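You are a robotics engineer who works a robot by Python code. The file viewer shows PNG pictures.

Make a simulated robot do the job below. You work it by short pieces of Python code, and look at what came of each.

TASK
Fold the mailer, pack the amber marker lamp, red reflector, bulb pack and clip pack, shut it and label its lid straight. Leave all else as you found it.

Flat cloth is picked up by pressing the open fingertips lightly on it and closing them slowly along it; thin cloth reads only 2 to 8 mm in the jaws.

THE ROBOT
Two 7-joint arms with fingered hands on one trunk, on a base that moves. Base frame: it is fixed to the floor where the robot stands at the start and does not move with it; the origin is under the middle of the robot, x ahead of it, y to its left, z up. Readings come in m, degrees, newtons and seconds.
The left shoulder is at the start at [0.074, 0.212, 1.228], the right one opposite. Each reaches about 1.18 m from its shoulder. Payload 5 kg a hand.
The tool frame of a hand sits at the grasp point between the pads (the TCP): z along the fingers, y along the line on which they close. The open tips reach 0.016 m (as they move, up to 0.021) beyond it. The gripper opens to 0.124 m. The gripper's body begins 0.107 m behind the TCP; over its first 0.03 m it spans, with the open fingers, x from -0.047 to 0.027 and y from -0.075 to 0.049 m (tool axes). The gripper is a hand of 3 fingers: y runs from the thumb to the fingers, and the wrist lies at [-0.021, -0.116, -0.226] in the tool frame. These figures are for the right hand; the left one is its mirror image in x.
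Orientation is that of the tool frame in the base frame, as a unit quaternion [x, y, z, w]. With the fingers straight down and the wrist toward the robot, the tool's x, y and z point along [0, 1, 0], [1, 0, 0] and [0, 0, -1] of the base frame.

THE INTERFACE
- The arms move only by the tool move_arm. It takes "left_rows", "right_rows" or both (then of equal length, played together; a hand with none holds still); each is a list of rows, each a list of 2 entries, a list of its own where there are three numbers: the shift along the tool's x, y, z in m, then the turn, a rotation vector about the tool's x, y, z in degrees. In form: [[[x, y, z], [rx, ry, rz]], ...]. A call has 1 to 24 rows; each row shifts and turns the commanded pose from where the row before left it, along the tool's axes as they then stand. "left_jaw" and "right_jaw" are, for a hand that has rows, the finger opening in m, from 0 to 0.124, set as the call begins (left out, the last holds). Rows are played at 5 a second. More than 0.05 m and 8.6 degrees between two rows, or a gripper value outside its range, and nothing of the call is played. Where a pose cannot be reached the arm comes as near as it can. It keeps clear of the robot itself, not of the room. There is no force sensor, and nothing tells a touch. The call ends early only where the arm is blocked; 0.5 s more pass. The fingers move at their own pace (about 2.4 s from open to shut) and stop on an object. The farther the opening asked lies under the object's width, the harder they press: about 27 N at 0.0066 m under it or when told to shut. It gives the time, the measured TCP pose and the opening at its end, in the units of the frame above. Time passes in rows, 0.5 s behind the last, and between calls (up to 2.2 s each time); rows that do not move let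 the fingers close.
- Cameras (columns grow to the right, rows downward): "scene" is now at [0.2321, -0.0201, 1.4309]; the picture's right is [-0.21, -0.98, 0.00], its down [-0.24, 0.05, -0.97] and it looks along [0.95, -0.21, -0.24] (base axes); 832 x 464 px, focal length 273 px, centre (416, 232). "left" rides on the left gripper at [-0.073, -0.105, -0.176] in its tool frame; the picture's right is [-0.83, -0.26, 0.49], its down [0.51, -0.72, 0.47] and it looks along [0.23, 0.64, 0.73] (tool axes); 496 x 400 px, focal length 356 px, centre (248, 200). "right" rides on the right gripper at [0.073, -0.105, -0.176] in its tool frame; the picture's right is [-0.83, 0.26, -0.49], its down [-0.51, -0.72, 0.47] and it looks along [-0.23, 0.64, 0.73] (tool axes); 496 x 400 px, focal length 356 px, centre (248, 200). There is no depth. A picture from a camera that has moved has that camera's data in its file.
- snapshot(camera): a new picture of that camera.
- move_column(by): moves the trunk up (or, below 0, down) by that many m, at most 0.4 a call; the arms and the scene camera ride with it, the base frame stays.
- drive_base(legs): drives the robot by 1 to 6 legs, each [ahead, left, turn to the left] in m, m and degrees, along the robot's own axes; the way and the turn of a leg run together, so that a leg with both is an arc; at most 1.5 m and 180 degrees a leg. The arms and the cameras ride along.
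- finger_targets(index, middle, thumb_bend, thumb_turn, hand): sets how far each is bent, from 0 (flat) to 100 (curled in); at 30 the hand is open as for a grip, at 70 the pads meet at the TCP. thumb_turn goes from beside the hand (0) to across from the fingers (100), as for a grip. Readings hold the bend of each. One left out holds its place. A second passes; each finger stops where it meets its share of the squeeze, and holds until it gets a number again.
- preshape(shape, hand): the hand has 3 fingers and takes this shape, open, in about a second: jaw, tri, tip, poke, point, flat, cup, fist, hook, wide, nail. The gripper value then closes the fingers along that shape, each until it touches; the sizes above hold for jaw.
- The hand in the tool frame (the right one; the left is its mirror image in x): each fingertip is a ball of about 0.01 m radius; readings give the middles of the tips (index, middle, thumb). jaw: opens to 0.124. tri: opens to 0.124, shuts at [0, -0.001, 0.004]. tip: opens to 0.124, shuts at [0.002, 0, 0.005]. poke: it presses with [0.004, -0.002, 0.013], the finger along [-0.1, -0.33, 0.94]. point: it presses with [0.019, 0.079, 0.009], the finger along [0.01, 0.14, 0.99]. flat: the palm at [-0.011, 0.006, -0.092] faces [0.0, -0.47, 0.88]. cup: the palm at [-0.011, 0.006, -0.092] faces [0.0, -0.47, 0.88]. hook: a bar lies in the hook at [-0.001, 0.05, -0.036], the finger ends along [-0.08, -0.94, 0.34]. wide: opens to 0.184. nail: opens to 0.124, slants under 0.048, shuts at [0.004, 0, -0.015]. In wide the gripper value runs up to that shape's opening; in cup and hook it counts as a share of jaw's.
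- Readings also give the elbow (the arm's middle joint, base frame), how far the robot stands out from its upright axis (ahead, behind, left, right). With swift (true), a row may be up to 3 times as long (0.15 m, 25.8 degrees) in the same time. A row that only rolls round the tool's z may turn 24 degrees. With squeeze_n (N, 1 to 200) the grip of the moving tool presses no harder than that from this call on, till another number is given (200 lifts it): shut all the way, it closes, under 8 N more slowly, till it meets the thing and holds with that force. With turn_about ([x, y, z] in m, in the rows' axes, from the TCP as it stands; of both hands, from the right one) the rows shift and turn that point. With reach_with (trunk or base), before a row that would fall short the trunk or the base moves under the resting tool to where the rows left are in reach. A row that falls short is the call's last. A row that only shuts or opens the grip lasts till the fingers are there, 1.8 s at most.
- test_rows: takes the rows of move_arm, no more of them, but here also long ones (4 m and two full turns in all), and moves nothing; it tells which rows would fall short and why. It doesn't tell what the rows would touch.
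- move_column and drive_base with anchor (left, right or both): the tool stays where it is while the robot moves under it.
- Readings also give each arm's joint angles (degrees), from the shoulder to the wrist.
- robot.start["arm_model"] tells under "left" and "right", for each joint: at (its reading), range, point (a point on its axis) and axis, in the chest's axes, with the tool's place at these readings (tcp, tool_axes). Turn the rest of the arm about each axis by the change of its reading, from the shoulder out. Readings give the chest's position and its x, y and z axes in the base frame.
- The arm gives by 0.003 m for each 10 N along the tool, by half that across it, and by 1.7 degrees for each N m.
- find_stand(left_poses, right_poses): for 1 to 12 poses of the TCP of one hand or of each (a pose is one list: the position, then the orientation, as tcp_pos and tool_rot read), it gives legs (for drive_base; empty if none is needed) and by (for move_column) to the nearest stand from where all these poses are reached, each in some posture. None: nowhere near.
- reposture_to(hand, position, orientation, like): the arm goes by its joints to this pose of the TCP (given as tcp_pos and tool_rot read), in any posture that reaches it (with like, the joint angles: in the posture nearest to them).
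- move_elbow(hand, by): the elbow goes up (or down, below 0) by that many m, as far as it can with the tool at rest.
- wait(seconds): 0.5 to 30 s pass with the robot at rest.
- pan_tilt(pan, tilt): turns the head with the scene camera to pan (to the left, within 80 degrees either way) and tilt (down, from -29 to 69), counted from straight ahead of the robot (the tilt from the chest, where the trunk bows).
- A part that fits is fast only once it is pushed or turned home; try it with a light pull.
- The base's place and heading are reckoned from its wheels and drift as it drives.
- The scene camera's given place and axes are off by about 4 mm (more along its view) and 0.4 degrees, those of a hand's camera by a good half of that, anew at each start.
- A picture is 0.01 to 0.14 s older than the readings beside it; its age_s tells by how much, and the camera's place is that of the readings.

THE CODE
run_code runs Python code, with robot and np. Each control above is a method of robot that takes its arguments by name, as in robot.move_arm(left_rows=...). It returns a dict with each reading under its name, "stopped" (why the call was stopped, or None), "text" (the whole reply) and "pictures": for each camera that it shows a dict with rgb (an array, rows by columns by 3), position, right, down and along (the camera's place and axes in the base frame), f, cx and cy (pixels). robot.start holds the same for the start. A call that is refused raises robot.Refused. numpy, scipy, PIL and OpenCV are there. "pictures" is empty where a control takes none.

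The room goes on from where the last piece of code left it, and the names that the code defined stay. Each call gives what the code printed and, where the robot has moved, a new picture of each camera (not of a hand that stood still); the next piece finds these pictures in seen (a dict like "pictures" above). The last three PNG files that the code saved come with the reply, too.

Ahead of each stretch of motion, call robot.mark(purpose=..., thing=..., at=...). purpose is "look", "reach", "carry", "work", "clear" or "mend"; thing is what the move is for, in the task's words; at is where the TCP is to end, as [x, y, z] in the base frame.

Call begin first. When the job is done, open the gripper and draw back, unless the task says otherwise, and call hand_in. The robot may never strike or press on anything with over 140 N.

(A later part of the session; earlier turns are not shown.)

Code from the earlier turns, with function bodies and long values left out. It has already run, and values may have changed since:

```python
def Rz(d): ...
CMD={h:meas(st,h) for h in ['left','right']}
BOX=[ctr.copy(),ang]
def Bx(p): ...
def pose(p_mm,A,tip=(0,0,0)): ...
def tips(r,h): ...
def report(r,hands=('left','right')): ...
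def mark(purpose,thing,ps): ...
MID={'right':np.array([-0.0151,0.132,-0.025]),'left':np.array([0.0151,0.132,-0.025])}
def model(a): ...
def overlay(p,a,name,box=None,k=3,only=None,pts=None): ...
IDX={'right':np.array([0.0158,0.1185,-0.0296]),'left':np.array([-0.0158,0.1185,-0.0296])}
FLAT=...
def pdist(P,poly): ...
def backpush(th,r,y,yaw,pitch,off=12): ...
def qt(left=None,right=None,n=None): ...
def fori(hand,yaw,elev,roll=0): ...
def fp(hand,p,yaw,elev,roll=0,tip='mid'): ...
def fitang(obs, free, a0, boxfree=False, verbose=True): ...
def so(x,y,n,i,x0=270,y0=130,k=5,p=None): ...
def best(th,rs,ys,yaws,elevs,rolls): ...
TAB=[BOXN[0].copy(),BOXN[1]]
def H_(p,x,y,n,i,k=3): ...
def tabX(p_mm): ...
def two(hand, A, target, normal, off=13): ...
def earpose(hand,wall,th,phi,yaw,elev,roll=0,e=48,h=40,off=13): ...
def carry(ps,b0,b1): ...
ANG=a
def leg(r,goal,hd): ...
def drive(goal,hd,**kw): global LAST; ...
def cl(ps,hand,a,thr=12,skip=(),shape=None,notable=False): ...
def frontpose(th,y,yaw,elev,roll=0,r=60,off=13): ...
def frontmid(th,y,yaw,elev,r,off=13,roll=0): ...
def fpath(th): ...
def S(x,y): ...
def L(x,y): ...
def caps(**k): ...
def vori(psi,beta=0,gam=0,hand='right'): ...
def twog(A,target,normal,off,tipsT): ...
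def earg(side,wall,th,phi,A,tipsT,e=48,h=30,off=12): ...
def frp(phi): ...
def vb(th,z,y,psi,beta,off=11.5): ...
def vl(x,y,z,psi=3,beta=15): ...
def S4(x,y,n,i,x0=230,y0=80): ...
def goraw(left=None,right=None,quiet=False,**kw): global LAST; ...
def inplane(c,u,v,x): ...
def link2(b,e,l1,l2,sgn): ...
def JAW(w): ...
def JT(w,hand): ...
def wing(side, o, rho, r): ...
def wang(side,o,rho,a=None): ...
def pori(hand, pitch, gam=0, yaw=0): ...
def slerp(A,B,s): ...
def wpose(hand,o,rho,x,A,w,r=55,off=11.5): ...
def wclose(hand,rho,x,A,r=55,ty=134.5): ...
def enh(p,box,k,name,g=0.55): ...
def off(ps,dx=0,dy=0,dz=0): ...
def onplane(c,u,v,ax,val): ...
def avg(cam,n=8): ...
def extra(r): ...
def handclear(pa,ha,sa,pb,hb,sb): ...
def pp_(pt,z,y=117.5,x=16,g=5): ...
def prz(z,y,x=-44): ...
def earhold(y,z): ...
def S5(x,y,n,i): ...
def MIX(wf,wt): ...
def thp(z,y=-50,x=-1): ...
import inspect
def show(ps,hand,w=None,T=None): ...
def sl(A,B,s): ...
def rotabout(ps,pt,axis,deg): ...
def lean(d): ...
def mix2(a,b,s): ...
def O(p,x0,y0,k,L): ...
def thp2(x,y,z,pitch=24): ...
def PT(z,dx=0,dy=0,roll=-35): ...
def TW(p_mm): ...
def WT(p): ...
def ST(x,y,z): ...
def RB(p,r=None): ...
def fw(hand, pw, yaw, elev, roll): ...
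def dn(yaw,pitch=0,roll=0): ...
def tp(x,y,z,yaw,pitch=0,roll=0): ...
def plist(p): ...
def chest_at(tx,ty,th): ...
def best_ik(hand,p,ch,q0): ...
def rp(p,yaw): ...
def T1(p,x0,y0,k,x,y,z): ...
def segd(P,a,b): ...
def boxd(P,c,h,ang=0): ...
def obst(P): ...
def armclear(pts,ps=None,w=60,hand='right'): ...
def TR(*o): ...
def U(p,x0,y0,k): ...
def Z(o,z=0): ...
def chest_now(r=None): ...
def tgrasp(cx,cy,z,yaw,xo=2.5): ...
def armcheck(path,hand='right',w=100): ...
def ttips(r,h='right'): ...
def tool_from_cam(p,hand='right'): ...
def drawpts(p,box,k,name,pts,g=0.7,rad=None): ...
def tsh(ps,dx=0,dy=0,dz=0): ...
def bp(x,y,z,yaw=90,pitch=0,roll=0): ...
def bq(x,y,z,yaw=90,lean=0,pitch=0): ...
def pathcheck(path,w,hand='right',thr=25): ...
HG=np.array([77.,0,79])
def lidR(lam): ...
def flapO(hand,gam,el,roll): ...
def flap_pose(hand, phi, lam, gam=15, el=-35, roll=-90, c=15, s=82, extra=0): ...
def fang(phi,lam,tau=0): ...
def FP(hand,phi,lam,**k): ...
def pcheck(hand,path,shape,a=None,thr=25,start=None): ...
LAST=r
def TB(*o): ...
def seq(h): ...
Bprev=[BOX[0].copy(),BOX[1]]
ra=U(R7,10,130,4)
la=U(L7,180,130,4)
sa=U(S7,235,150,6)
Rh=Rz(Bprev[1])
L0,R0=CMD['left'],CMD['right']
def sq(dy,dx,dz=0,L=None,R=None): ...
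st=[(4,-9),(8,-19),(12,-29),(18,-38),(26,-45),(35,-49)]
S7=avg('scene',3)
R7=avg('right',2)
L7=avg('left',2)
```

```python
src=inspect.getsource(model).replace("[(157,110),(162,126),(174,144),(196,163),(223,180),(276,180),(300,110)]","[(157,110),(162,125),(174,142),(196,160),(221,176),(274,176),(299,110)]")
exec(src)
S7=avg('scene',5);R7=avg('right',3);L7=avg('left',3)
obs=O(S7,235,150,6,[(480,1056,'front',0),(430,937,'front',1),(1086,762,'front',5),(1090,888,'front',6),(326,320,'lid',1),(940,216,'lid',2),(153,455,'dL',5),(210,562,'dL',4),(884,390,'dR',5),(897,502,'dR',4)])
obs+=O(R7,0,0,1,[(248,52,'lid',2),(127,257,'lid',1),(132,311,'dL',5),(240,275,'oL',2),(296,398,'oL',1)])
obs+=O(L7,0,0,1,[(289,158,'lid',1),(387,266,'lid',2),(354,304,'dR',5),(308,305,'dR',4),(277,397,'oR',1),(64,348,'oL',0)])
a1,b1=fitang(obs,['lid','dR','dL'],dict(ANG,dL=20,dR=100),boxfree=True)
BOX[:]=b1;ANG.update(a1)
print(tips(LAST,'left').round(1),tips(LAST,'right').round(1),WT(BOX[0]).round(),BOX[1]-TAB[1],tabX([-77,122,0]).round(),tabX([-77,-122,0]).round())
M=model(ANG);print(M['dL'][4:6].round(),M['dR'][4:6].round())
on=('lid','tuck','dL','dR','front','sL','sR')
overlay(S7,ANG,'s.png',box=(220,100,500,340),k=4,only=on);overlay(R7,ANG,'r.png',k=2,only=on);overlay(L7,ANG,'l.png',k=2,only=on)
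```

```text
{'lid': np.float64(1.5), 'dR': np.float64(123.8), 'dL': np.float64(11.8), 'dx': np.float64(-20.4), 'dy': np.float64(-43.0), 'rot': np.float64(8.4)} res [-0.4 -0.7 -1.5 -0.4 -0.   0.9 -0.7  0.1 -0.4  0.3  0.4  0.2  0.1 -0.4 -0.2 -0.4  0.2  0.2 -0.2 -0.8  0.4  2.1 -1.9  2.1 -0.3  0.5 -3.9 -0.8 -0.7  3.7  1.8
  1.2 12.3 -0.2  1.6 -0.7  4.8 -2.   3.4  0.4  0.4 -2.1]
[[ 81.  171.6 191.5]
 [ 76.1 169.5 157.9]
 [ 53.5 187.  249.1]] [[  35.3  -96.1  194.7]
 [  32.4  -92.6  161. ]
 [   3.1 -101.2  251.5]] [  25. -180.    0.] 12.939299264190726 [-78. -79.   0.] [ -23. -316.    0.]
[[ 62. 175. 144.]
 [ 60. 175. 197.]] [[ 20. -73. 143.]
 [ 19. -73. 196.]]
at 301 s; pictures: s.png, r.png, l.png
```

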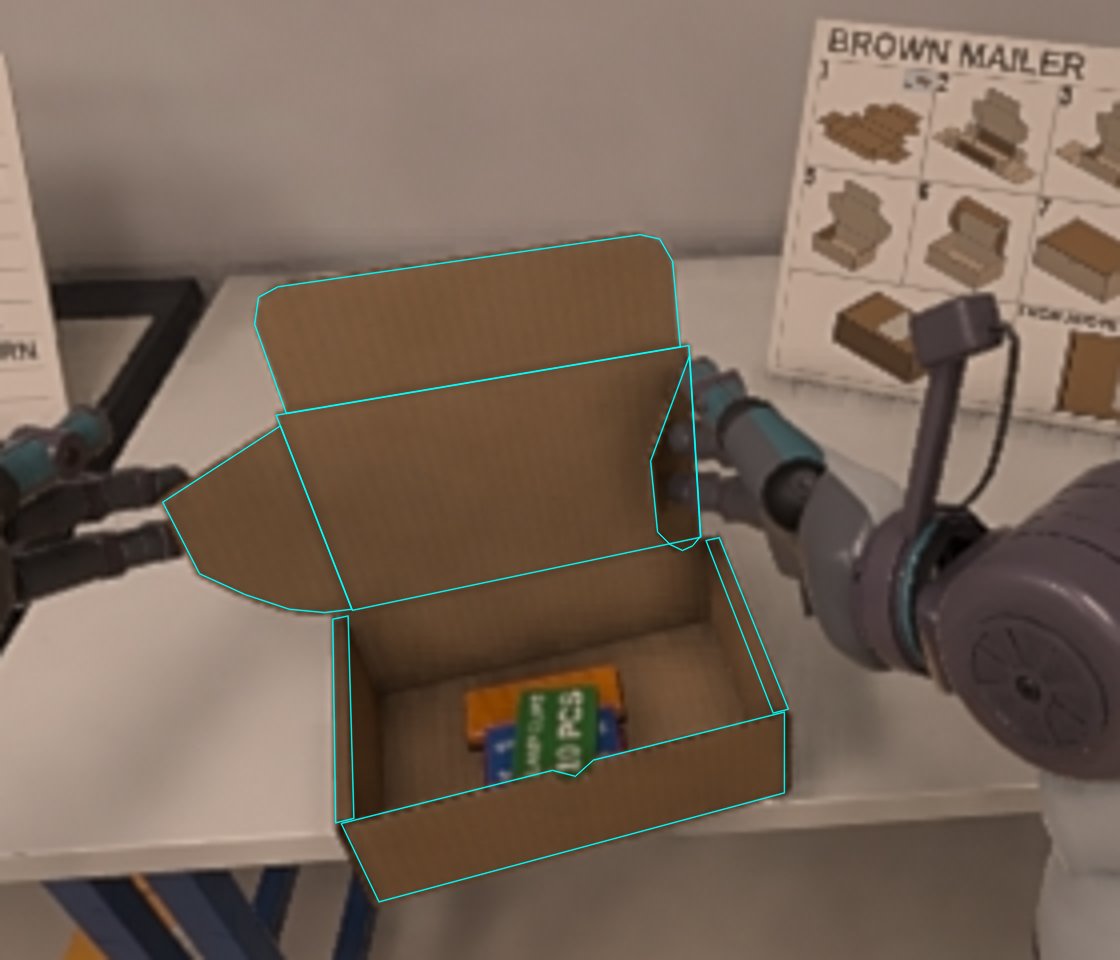

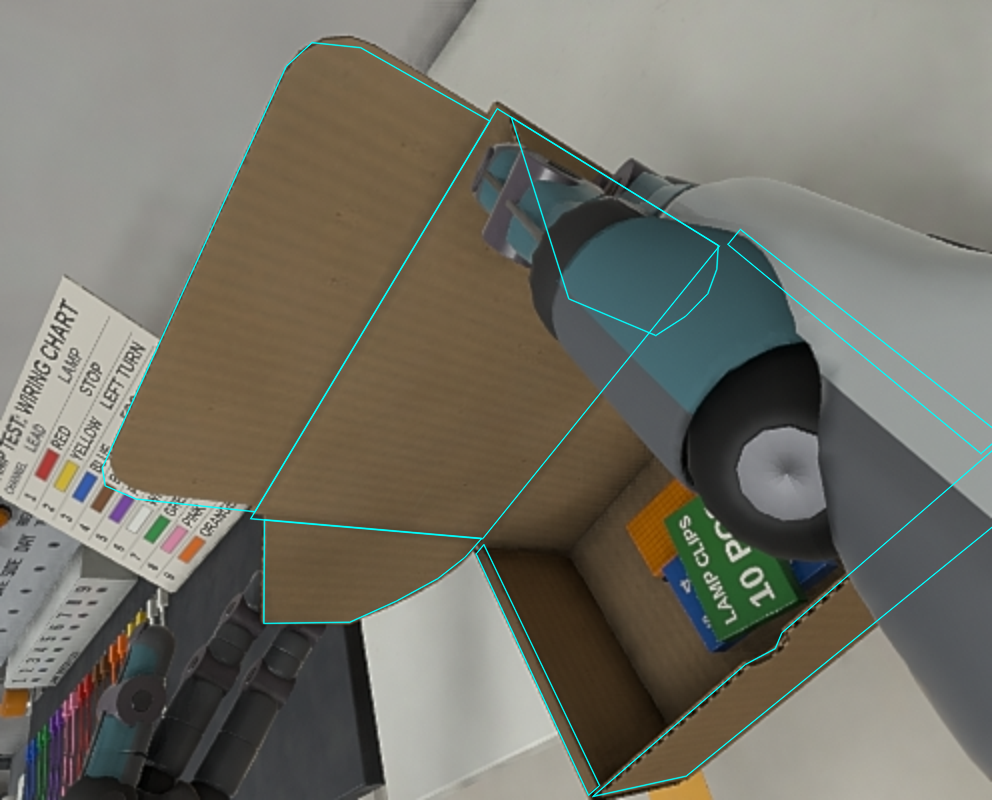

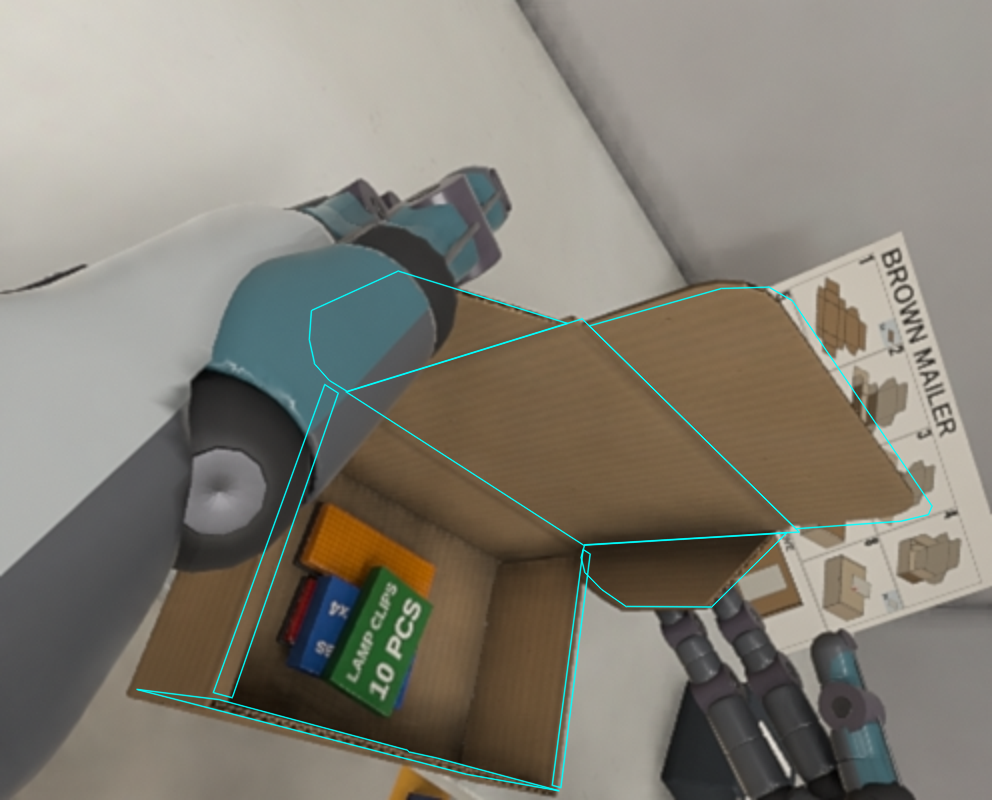

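```python
B1=[BOX[0].copy(),BOX[1]]
def inB(B,fn):
    old=[BOX[0].copy(),BOX[1]];BOX[:]=B
    try: return fn()
    finally: BOX[:]=old
def Brot(deg,piv=(74,-112),B=None,shift=(0,0)):
    B=B or B1;pw=B[0]+Rz(B[1])@np.array([piv[0],piv[1],0])/1000
    return [pw+Rz(deg)@(B[0]-pw)+Rz(TAB[1])@np.array([shift[0],shift[1],0])/1000,B[1]+deg]
def FP2(hand,phi,gam,lam=0,extra=0,c=69,s=108,el=-35,roll=-93):
    sy=1 if hand=='left' else -1
    Ab=Rz(-BOX[1])@flapO(hand,gam,el,roll);g=np.radians(gam);ph=np.radians(phi)
    p_=np.array([-np.sin(g),-sy*np.cos(g),0]);e=np.array([np.cos(g),-sy*np.sin(g),np.tan(np.radians(el))])
    E=HG+[-1.5,sy*110,s]+66*np.array([-np.sin(ph),sy*np.cos(ph),0])
    tip=E-p_*(14+extra)+e*c;R=lidR(lam)
    return pose(HG+R@(tip-HG),Rz(BOX[1])@R@Ab,MID[hand])
def ft(p,h): return show(p,h,T=[IDX[h],MID[h]])
cL,cR=CMD['left'],CMD['right']
Ra=[FP2('right',108,2,c=28,s=98,extra=6),FP2('right',90,-5,c=34,s=102,extra=2),FP2('right',84,-11,c=52,s=106,extra=0),FP2('right',85,-16,c=68,extra=0),FP2('right',96,-18,extra=0),FP2('right',108,-18,extra=-1)]
La=[off(cL,0,5,2),FP2('left',8,21,c=30,s=97,extra=5),FP2('left',8,17,c=48,s=103,extra=5),FP2('left',8,13,c=66,s=108,extra=5),FP2('left',8,12,extra=3),FP2('left',8,12,extra=1)]
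print(ft(cR,'right'),ft(cL,'left'))
for p,ph in zip(Ra,(108,90,84,85,96,108)): print(ft(p,'right'),cl(p,'right',dict(ANG,dR=ph),thr=8,notable=True))
for p in La: print(ft(p,'left'),cl(p,'left',dict(ANG,dL=8),thr=8,notable=True))
print(qt(left=La,right=Ra))
fold=[(12,12,1.0,-3),(18,11,1.2,-4),(27,10,0.3,-3),(38,8,-1.5,-2),(52,5,-4,-1),(67,1,-6.5,-1),(82,-3,-8.5,-1),(93,-6.5,-9.6,-2),(98,-8,-10,-5)]
Lb=[inB(Brot(ro),lambda:FP2('left',ph,g,extra=ex)) for ph,g,ro,ex in fold]
for p,(ph,g,ro,ex) in zip(Lb,fold): print(WT(p[0]+p[1]@MID['left']).round(),inB(Brot(ro),lambda:cl(p,'left',dict(ANG,dL=ph),thr=6,notable=True)))
B2=Brot(-10);print(WT(B2[0]).round(),handclear(Lb[-1],'left',FLAT,Ra[-1],'right',FLAT)[0])
for lam in (20,41):
    for h in ('left','right'): print(lam,h,inB(B2,lambda:cl(FP2(h,98,-8,lam,extra=-3),h,fang(100,lam),thr=16,notable=True)))
```

```text
[[35.0, -96.0, 192.0], [33.0, -97.0, 158.0]] [[82.0, 168.0, 192.0], [79.0, 170.0, 158.0]]
[[48.0, -108.0, 191.0], [41.0, -109.0, 157.0]] [(-4, 'idx', 'dR'), (-1, 'mid', 'dR')]
[[48.0, -129.0, 191.0], [42.0, -129.0, 157.0]] [(5, 'mid', 'dR'), (7, 'idx', 'dR')]
[[64.0, -141.0, 182.0], [58.0, -141.0, 149.0]] [(3, 'mid', 'dR')]
[[77.0, -149.0, 173.0], [71.0, -148.0, 139.0]] [(2, 'mid', 'dR'), (6, 'palmA', 'dR')]
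[[77.0, -139.0, 172.0], [71.0, -138.0, 139.0]] [(2, 'mid', 'dR'), (5, 'palmA', 'dR'), (6, 'idx', 'dR')]
[[80.0, -125.0, 172.0], [74.0, -123.0, 139.0]] [(1, 'idx', 'dR'), (1, 'mid', 'dR'), (2, 'idx', 'lid'), (3, 'mid', 'lid'), (4, 'palmA', 'dR')]
[[82.0, 173.0, 194.0], [79.0, 175.0, 160.0]] [(-5, 'mid', 'dL'), (-3, 'idx', 'dL')]
[[107.0, 179.0, 188.0], [101.0, 182.0, 155.0]] []
[[124.0, 177.0, 182.0], [118.0, 179.0, 148.0]] []
[[141.0, 177.0, 174.0], [135.0, 179.0, 141.0]] [(8, 'mid', 'dL')]
[[143.0, 176.0, 172.0], [137.0, 178.0, 139.0]] [(6, 'mid', 'dL'), (7, 'palmA', 'dL')]
[[143.0, 174.0, 172.0], [137.0, 176.0, 139.0]] [(4, 'mid', 'dL'), (6, 'palmA', 'dL')]
(6, 'ok')
[110.  16. 139.] [(0, 'mid', 'dL'), (3, 'palmA', 'dL')]
[102.  12. 139.] [(-1, 'mid', 'dL'), (3, 'palmA', 'dL')]
[ 98.   9. 139.] [(0, 'mid', 'dL'), (3, 'palmA', 'dL')]
[ 97.   4. 139.] [(1, 'mid', 'dL'), (4, 'palmA', 'dL')]
[ 99.  -4. 139.] [(1, 'mid', 'dL'), (4, 'palmA', 'dL')]
[103. -14. 139.] [(1, 'mid', 'dL'), (4, 'palmA', 'dL')]
[107. -25. 139.] [(1, 'mid', 'dL'), (4, 'palmA', 'dL'), (5, 'idx', 'dL')]
[111. -35. 139.] [(0, 'mid', 'dL'), (1, 'idx', 'dL'), (4, 'palmA', 'dL'), (5, 'idx', 'lid')]
[113. -42. 139.] [(-3, 'idx', 'dL'), (-3, 'mid', 'dL'), (-2, 'idx', 'lid'), (0, 'mid', 'lid'), (2, 'palmA', 'dL')]
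[  42. -165.    0.] (163, 'wrist', 'wrist')
20 left [(0, 'idx', 'dL'), (0, 'idx', 'lid'), (1, 'mid', 'dL'), (1, 'mid', 'lid'), (7, 'palmA', 'dL'), (10, 'thumb', 'dL')]
20 right [(0, 'idx', 'dR'), (0, 'idx', 'lid'), (1, 'mid', 'dR'), (1, 'mid', 'lid'), (7, 'palmA', 'dR'), (10, 'thumb', 'dR')]
41 left [(0, 'idx', 'dL'), (0, 'idx', 'lid'), (1, 'mid', 'dL'), (1, 'mid', 'lid'), (7, 'palmA', 'dL'), (10, 'thumb', 'dL')]
41 right [(0, 'idx', 'dR'), (0, 'idx', 'lid'), (1, 'mid', 'dR'), (1, 'mid', 'lid'), (7, 'palmA', 'dR'), (10, 'thumb', 'dR')]
at 301 s; pictures: scene
```

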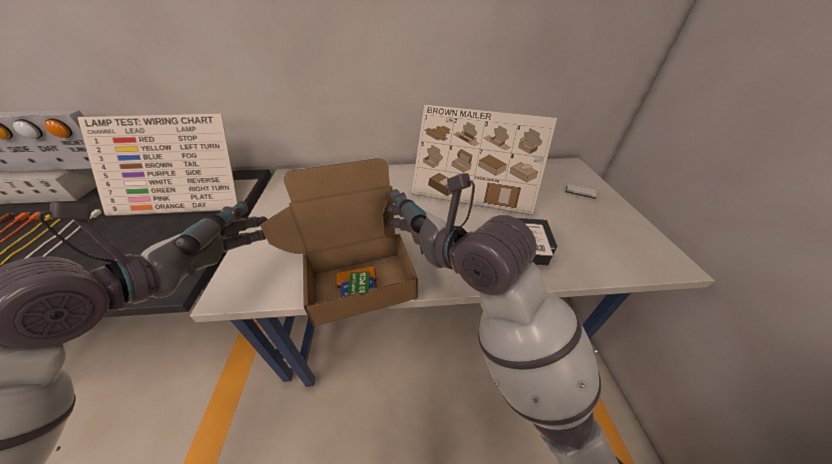

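```python
ps_=avg('scene');pl_=avg('left');pr_=avg('right')
print(ps_['rgb'].shape)
overlay(ps_,ANG,'a.png',(150,60,700,440),2)
enh(pl_,(0,0,496,400),2,'b.png',0.7)
enh(pr_,(0,0,496,400),2,'c.png',0.7)
report(LAST)
for nm,P_ in (('La',La),('Ra',Ra),('Lb',Lb)):
    h='left' if nm[0]=='L' else 'right'
    print(nm)
    for p in P_:
        print('  ',(Bx(p[0]+p[1]@MID[h])*1000).round(1),(Bx(p[0])*1000).round(1))
print(MID,IDX,HG)
print(FLAT)
```

```text
(464, 832, 3)
t 301.3 stopped None
left tcp [-29.1 128.8 225.1] err [-0.1  1.6 -1. ] [-0.4  0.2 -0.1] w 0.1192 flat [0.0, 2.0, 70.0, 0.0]
   tips [[81.0, 171.6, 191.5], [76.1, 169.5, 157.9], [53.5, 187.0, 249.1]] tool [[-0.0161, 0.1178, -0.0306], [0.0151, 0.1285, -0.0223], [-0.051, 0.0694, -0.058]]
   q [18.4, 44.1, 18.0, 137.8, 65.9, -59.7, 98.8] elb [0.2365, 0.5662, 0.8894]
right tcp [-54.6 -19.1 227.4] err [0.3 0.8 1.3] [-0.2 -0.2 -0.2] w 0.1191 flat [0.0, 1.0, 70.0, 0.0]
   tips [[35.3, -96.1, 194.7], [32.4, -92.6, 161.0], [3.1, -101.2, 251.5]] tool [[0.0166, 0.1178, -0.0303], [-0.0143, 0.1292, -0.0217], [0.0505, 0.069, -0.0577]]
   q [46.0, 11.6, -23.4, 134.3, 34.3, -78.2, 102.5] elb [0.5056, -0.2634, 0.7914]
La
   [ 79.4 175.  159.8] [-29.1 132.2 228.1]
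   [101.1 182.3 155. ] [  1.7 131.3 231. ]
   [117.8 179.5 148.4] [ 22.1 121.6 224.4]
   [134.9 179.  140.8] [ 43.5 114.6 216.8]
   [137.3 177.6 138.7] [ 47.1 111.6 214.7]
   [136.9 175.7 138.7] [ 46.7 109.7 214.7]
Ra
   [  41.4 -108.6  157.4] [-36.  -27.9 233.4]
   [  42.  -128.9  157.2] [-25.  -39.4 233.2]
   [  58.2 -140.6  148.6] [  0.9 -44.5 224.6]
   [  71.3 -148.   139.4] [ 22.6 -47.3 215.4]
   [  71.2 -137.7  138.7] [ 26.  -35.5 214.7]
   [  74.3 -123.3  138.7] [ 29.2 -21.  214.7]
Lb
   [126.6 171.9 138.7] [ 37.5 104.4 214.7]
   [118.8 170.4 138.7] [ 31.2 101.  214.7]
   [113.9 167.9 138.7] [ 26.4  98.3 214.7]
   [112.1 163.4 138.7] [ 24.8  93.5 214.7]
   [112.1 155.6 138.7] [ 25.4  84.9 214.7]
   [113.3 144.8 138.7] [ 28.5  71.9 214.7]
   [114.9 132.4 138.7] [ 32.7  56.6 214.7]
   [116.5 122.5 138.7] [ 37.5  43.3 214.7]
   [117.3 115.3 138.7] [ 39.9  34.6 214.7]
{'right': array([-0.0151,  0.132 , -0.025 ]), 'left': array([ 0.0151,  0.132 , -0.025 ])} {'right': array([ 0.0158,  0.1185, -0.0296]), 'left': array([-0.0158,  0.1185, -0.0296])} [77.  0. 79.]
{'mid': ([-0.015, 0.132, -0.025], [-0.014, 0.048, -0.07], 0.01, 0.012), 'idx': ([0.016, 0.1185, -0.0296], [0.012, 0.042, -0.071], 0.01, 0.012), 'thumb': ([0.051, 0.069, -0.057], [0.025, -0.035, -0.112], 0.012, 0.021), 'palmA': ([-0.017, 0.04, -0.075], [-0.019, -0.055, -0.15], 0.017, 0.022), 'palmB': ([0.012, 0.035, -0.078], [0.0, -0.055, -0.15], 0.016, 0.022), 'wrist': ([-0.021, -0.075, -0.172], [-0.021, -0.116, -0.226], 0.042, 0.058), 'cam': ([0.075, -0.108, -0.18], [0.078, -0.118, -0.192], 0.02, 0.02)}
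at 301 s; pictures: a.png, b.png, c.png
```

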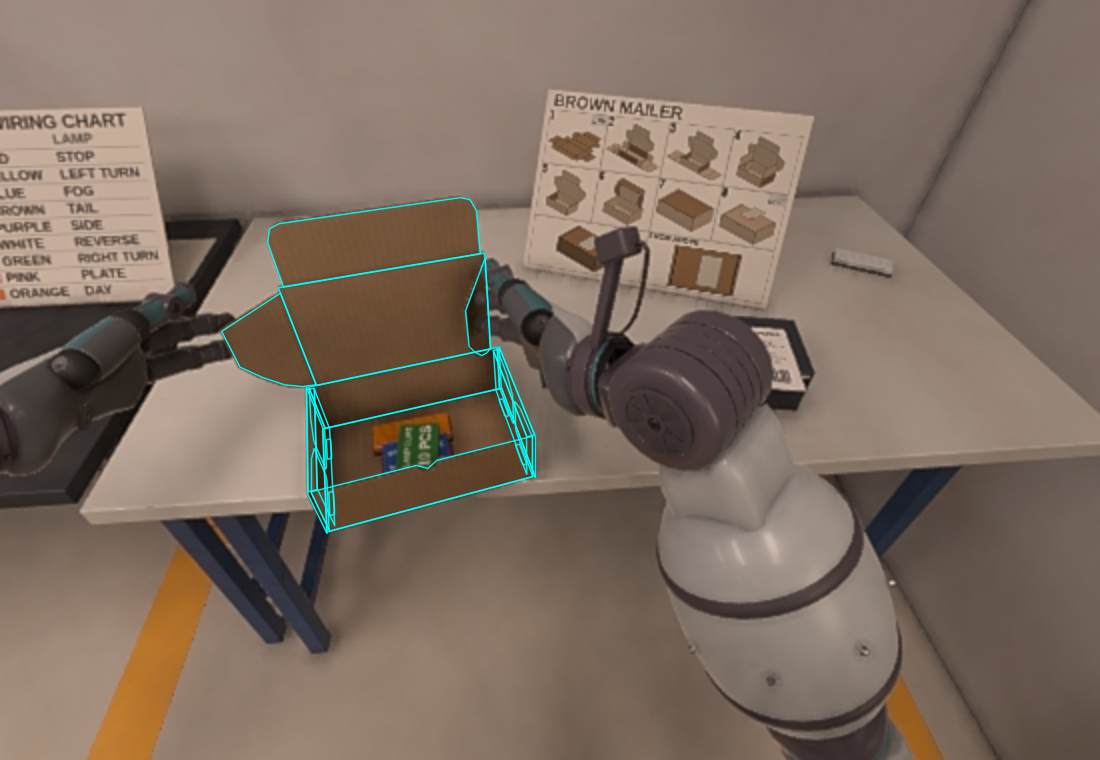

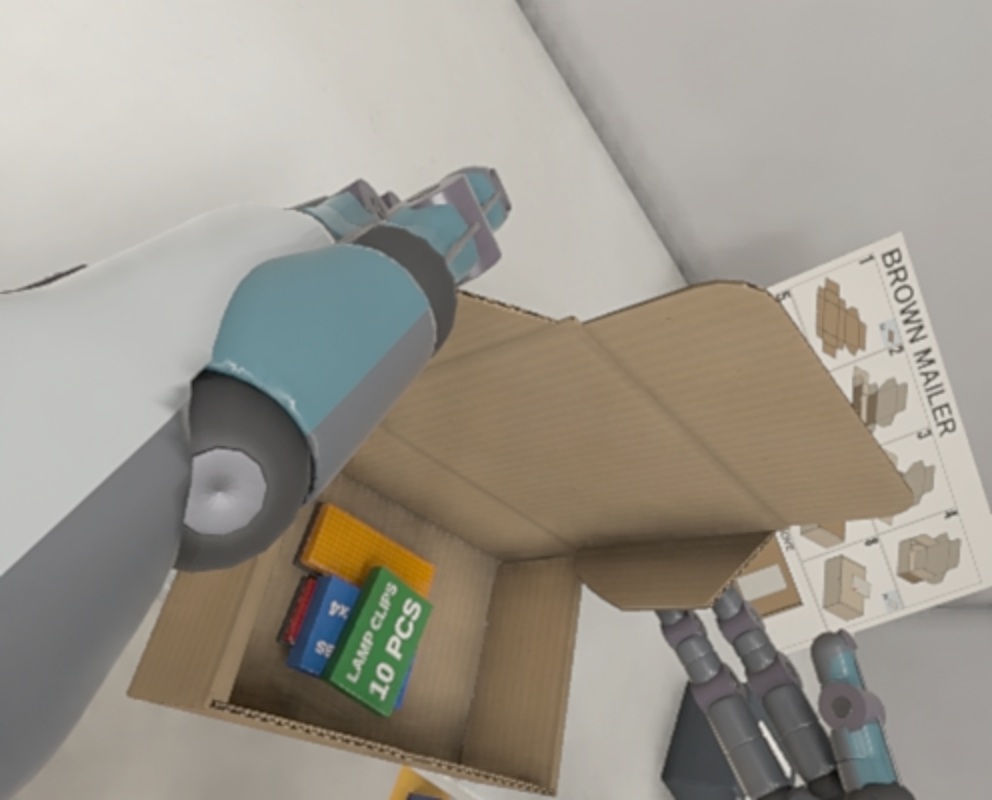

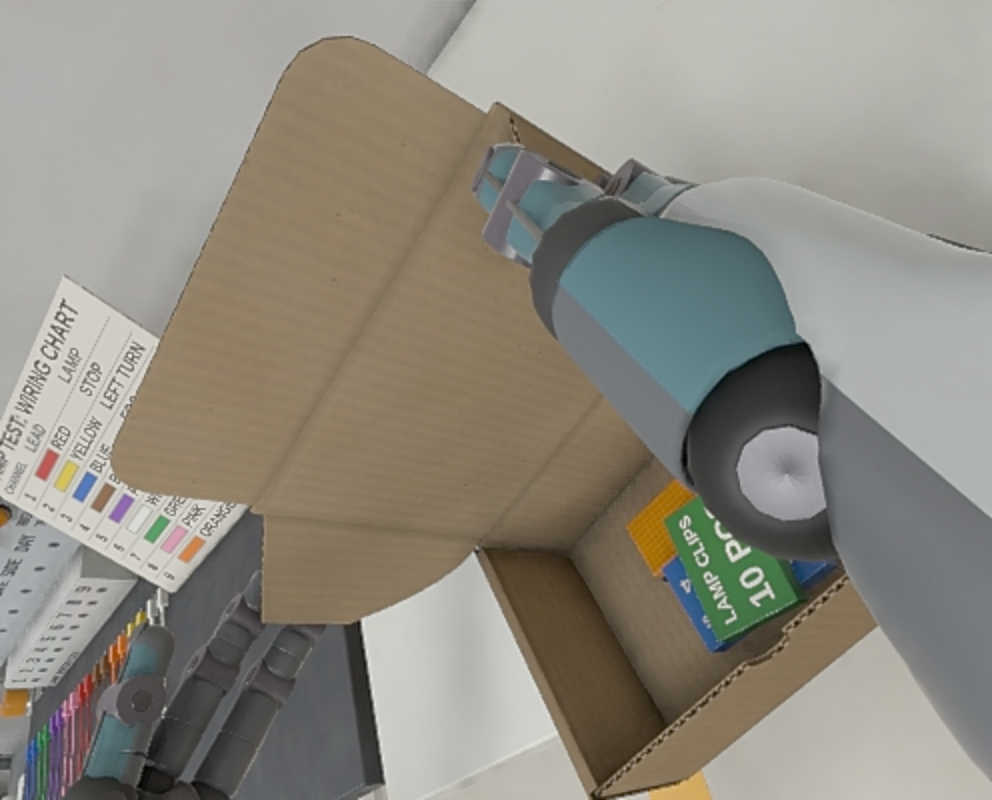

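```python
mark('work','mailer dust flaps',La[-1])
r=goraw(left=La,right=Ra)
ps_=avg('scene');pl_=avg('left');pr_=avg('right')
overlay(ps_,dict(ANG,dR=100),'a.png',(200,130,520,370),4)
overlay(pl_,dict(ANG,dR=100),'b.png',None,2)
overlay(pr_,dict(ANG,dR=100),'c.png',None,2)
```

```text
t 303.2 stopped None
left tcp [ 47.4 111.6 213. ] err [ 0.7  1.9 -1.7] [ 0.2  0.  -0.3] w 0.1192 flat [0.0, 0.0, 70.0, 0.0]
   tips [[142.3, 176.7, 170.3], [137.3, 175.7, 136.0], [118.8, 184.7, 231.1]] tool [[-0.0155, 0.1177, -0.0313], [0.0152, 0.1317, -0.0235], [-0.051, 0.0694, -0.058]]
   q [31.1, 43.7, 6.0, 133.2, 50.2, -66.3, 115.6] elb [0.3101, 0.565, 0.8868]
right tcp [ 28.4 -19.5 216.7] err [-0.7  1.5  2. ] [ 0.1 -0.6  0. ] w 0.1191 flat [0.0, 0.0, 70.0, 0.0]
   tips [[79.9, -123.0, 174.4], [74.9, -115.3, 142.2], [54.1, -117.6, 235.4]] tool [[0.0158, 0.1184, -0.0299], [-0.0148, 0.1276, -0.02], [0.0505, 0.069, -0.0577]]
   q [57.0, 12.1, -37.8, 127.3, 11.8, -83.4, 131.1] elb [0.5857, -0.2513, 0.8309]
at 303 s; pictures: scene, right, left, a.png, b.png, c.png
```

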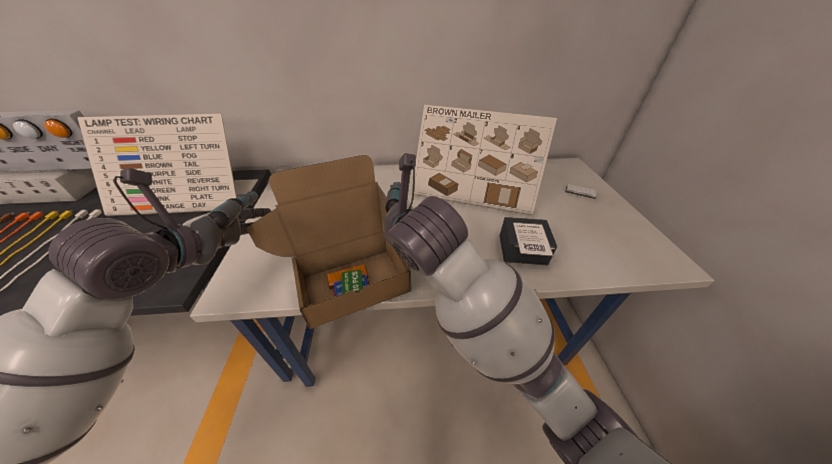

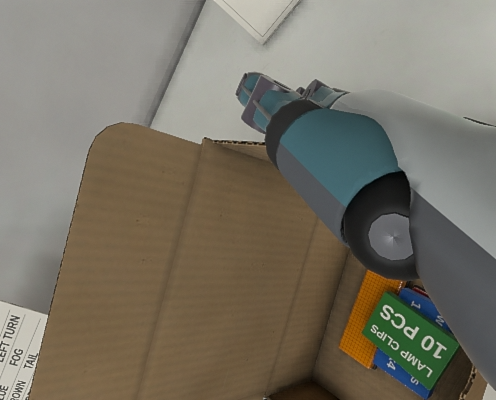

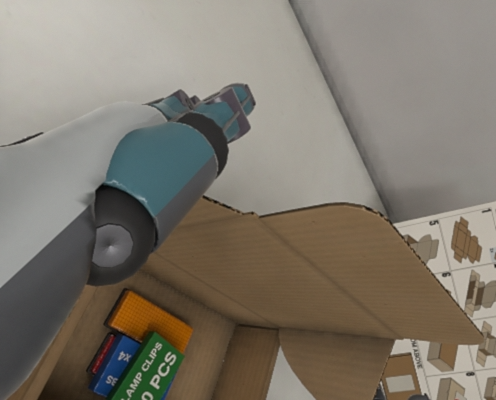

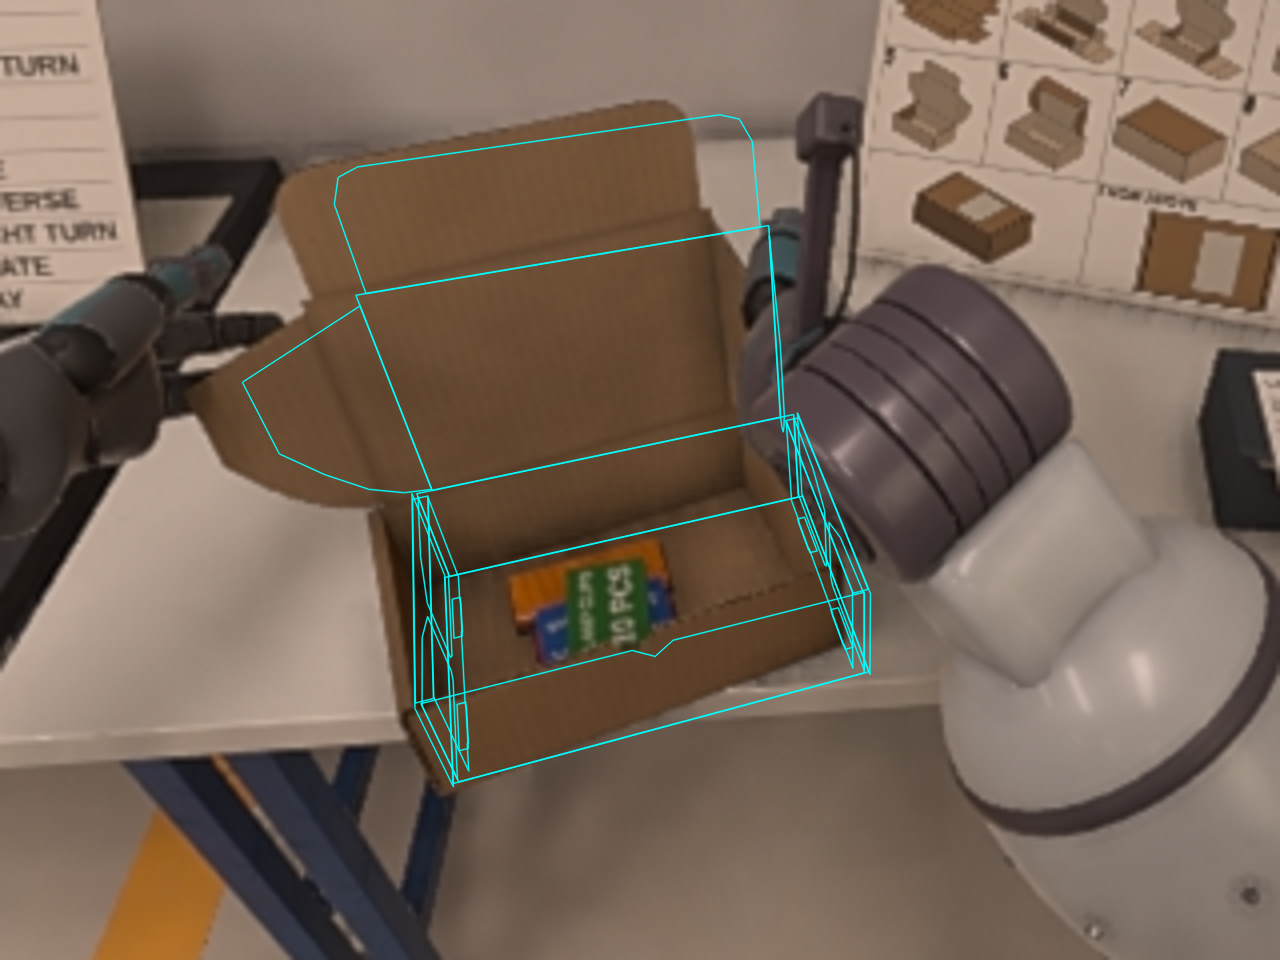

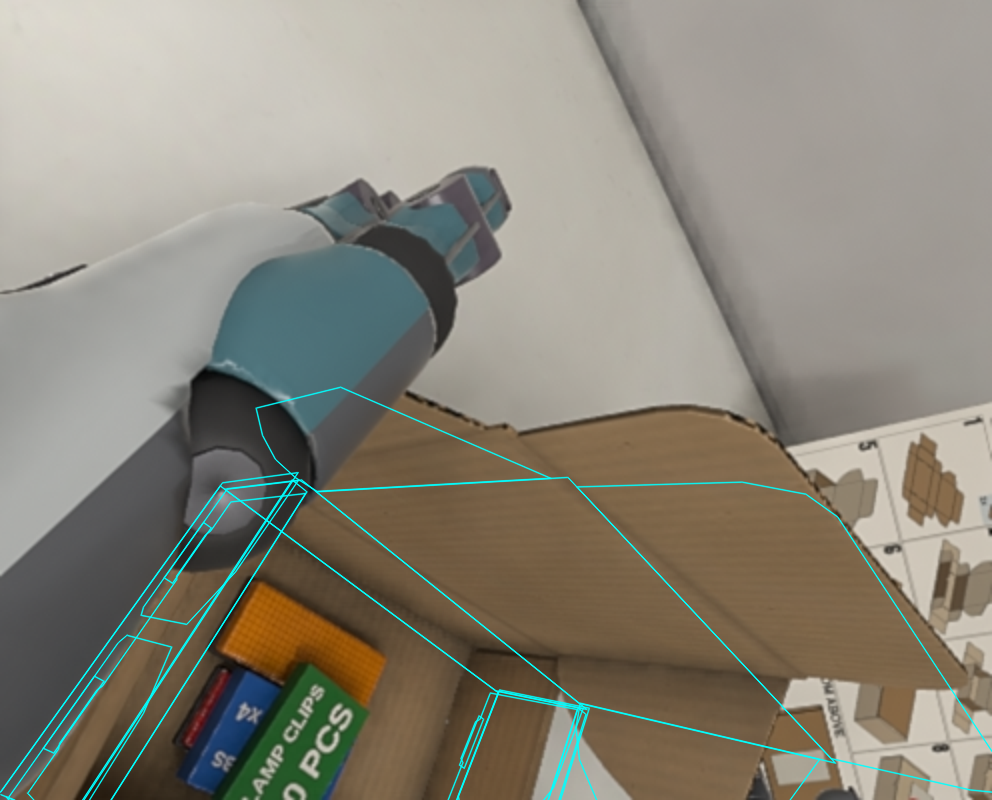

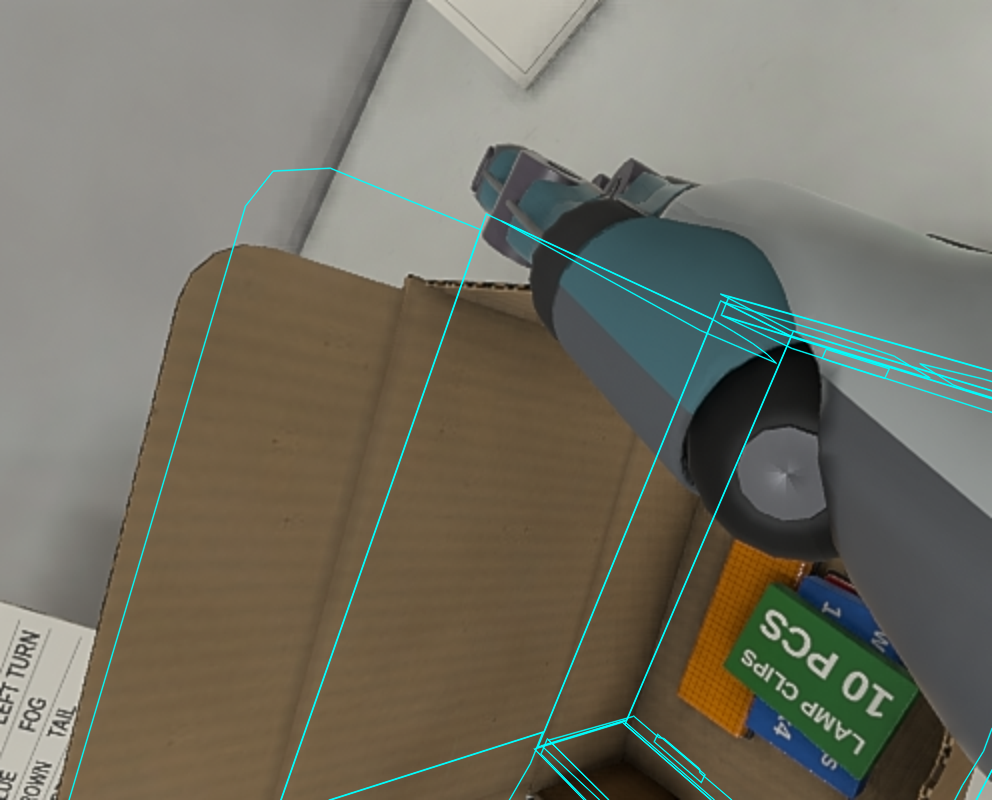

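```python
M=model(dict(ANG,dR=70))
for n in ['base','front','lid','tuck','dL','dR']:
    print(n,np.round(M[n]).astype(int).tolist())
enh(ps_,(230,140,430,340),6,'a.png',0.6)
enh(pl_,(0,150,496,400),3,'b.png',0.7)
enh(pr_,(0,100,496,400),3,'c.png',0.7)
```

```text
base [[-77, 122, 0], [77, 122, 0], [77, -122, 0], [-77, -122, 0]]
front [[-77, 119, 0], [-77, 119, 78], [-77, 11, 78], [-77, 0, 68], [-77, -11, 78], [-77, -119, 78], [-77, -119, 0]]
lid [[77, 110, 79], [73, 110, 229], [73, -110, 229], [77, -110, 79]]
tuck [[73, 105, 229], [72, 104, 283], [71, 98, 297], [71, 88, 301], [71, -88, 301], [71, -98, 297], [72, -104, 283], [73, -105, 229]]
dL [[77, 110, 80], [74, 125, 85], [70, 141, 97], [66, 159, 119], [62, 175, 144], [60, 175, 197], [73, 110, 222]]
dR [[77, -110, 80], [63, -115, 85], [46, -121, 96], [29, -127, 118], [13, -133, 142], [12, -133, 195], [73, -110, 222]]
at 303 s; pictures: a.png, b.png, c.png
```

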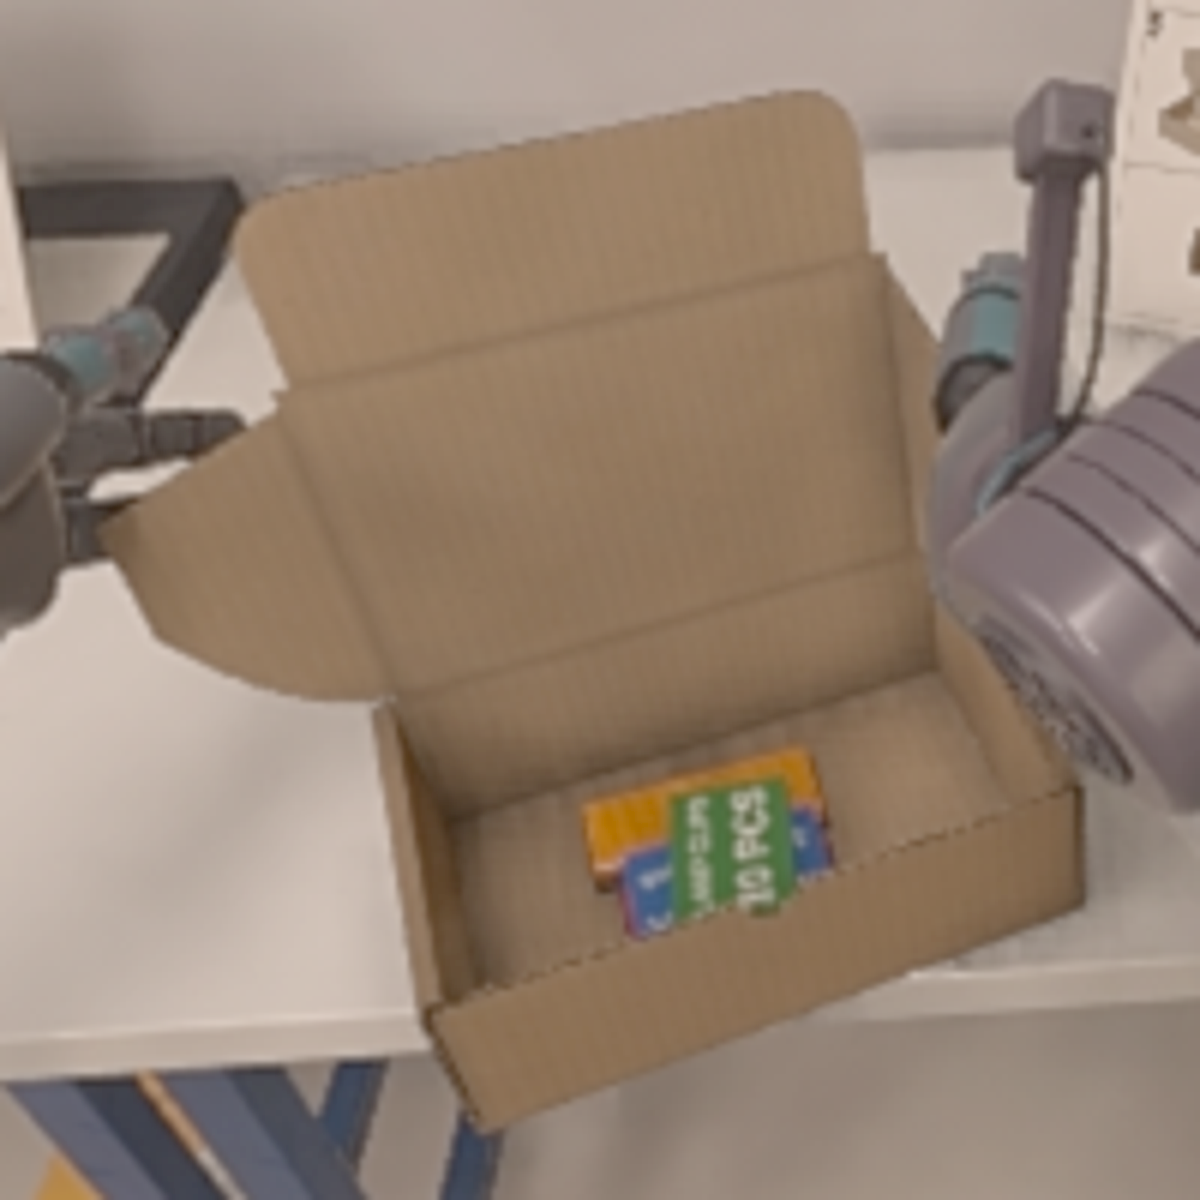

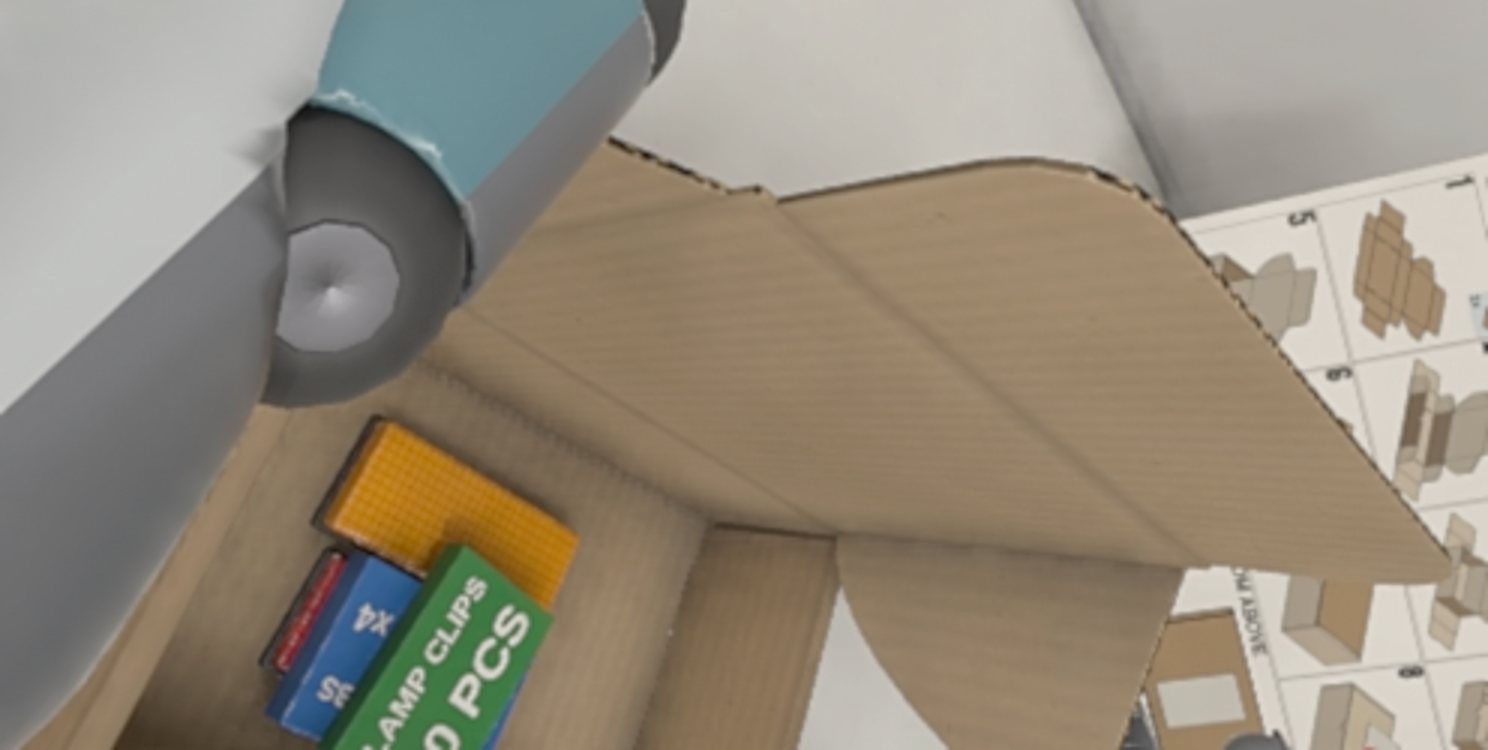

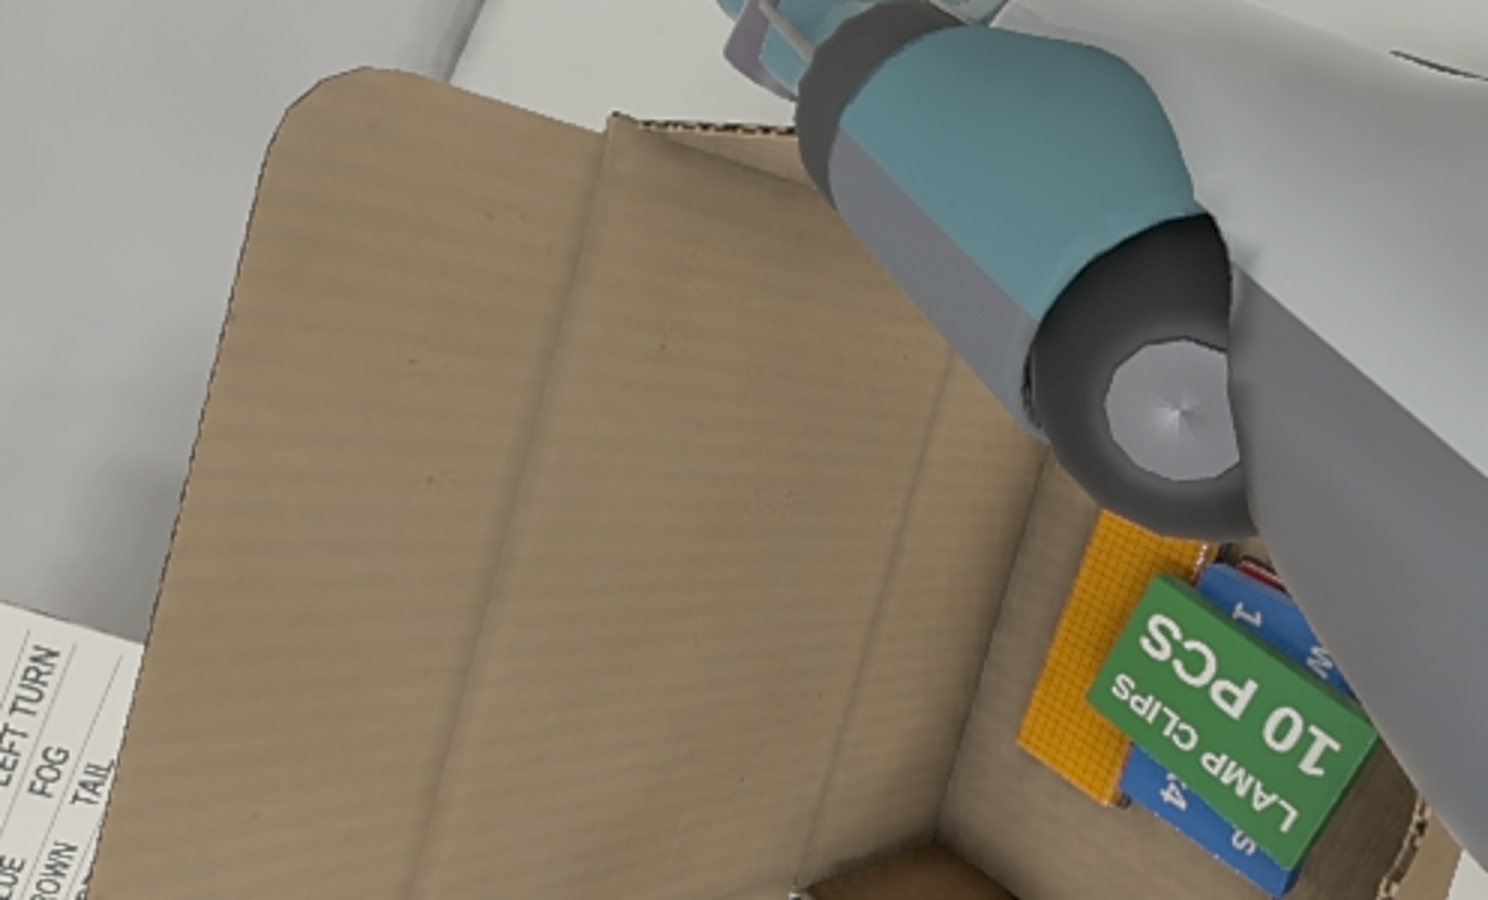

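```python
obs=O(ps_,230,140,6,[(482,1136,'front',0),(427,1012,'front',1),(1083,787,'front',5),(1085,905,'front',6),(274,393,'lid',1),(885,254,'lid',2),(99,529,'dL',5),(158,638,'dL',4)])
obs+=O(pl_,0,150,3,[(760,187,'lid',1),(1200,567,'lid',2),(838,536,'lid',3)])
obs+=O(pr_,0,100,3,[(613,113,'lid',2)])
a_,b_=fitang(obs,['lid','dL'],dict(ANG,dR=70),True)
Bprev=[BOX[0].copy(),BOX[1]]
BOX[:]=b_;ANG.update(a_)
print(WT(BOX[0]).round(1),BOX[1]-TAB[1])
for dr in (60,70,80):
    overlay(pl_,dict(ANG,dR=dr),'t.png',None,2)
overlay(ps_,dict(ANG,dR=70),'a.png',(200,130,520,370),4)
overlay(pl_,dict(ANG,dR=70),'b.png',None,2)
overlay(pr_,dict(ANG,dR=70),'c.png',None,2)
report(LAST)
```

```text
{'lid': np.float64(-1.9), 'dL': np.float64(1.1), 'dx': np.float64(3.9), 'dy': np.float64(17.8), 'rot': np.float64(7.2)} res [ 1.   1.1  0.3  2.3 -0.9  1.3 -0.8  1.9 -0.9  1.  -0.4  0.1 -0.7 -0.3 -0.4  0.4  3.4  0.5  9.1  0.3  1.5 -1.7  0.2  4.3]
[  24.6 -162.1    0. ] 20.129921299664783
t 303.2 stopped None
left tcp [ 54.9  87.6 213. ] err [ 0.9  1.8 -1.7] [ 0.2  0.  -0.3] w 0.1192 flat [0.0, 0.0, 70.0, 0.0]
   tips [[157.2, 140.4, 170.3], [152.2, 140.0, 136.0], [135.0, 151.2, 231.1]] tool [[-0.0155, 0.1177, -0.0313], [0.0152, 0.1317, -0.0235], [-0.051, 0.0694, -0.058]]
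   q [31.1, 43.7, 6.0, 133.2, 50.2, -66.3, 115.6] elb [0.3101, 0.565, 0.8868]
right tcp [ 19.7 -40.  216.7] err [-0.6  1.6  2. ] [ 0.1 -0.6  0. ] w 0.1191 flat [0.0, 0.0, 70.0, 0.0]
   tips [[57.9, -149.2, 174.4], [53.8, -140.9, 142.2], [32.9, -140.6, 235.4]] tool [[0.0158, 0.1184, -0.0299], [-0.0148, 0.1276, -0.02], [0.0505, 0.069, -0.0577]]
   q [57.0, 12.1, -37.8, 127.3, 11.8, -83.4, 131.1] elb [0.5857, -0.2513, 0.8309]
at 303 s; pictures: a.png, b.png, c.png
```

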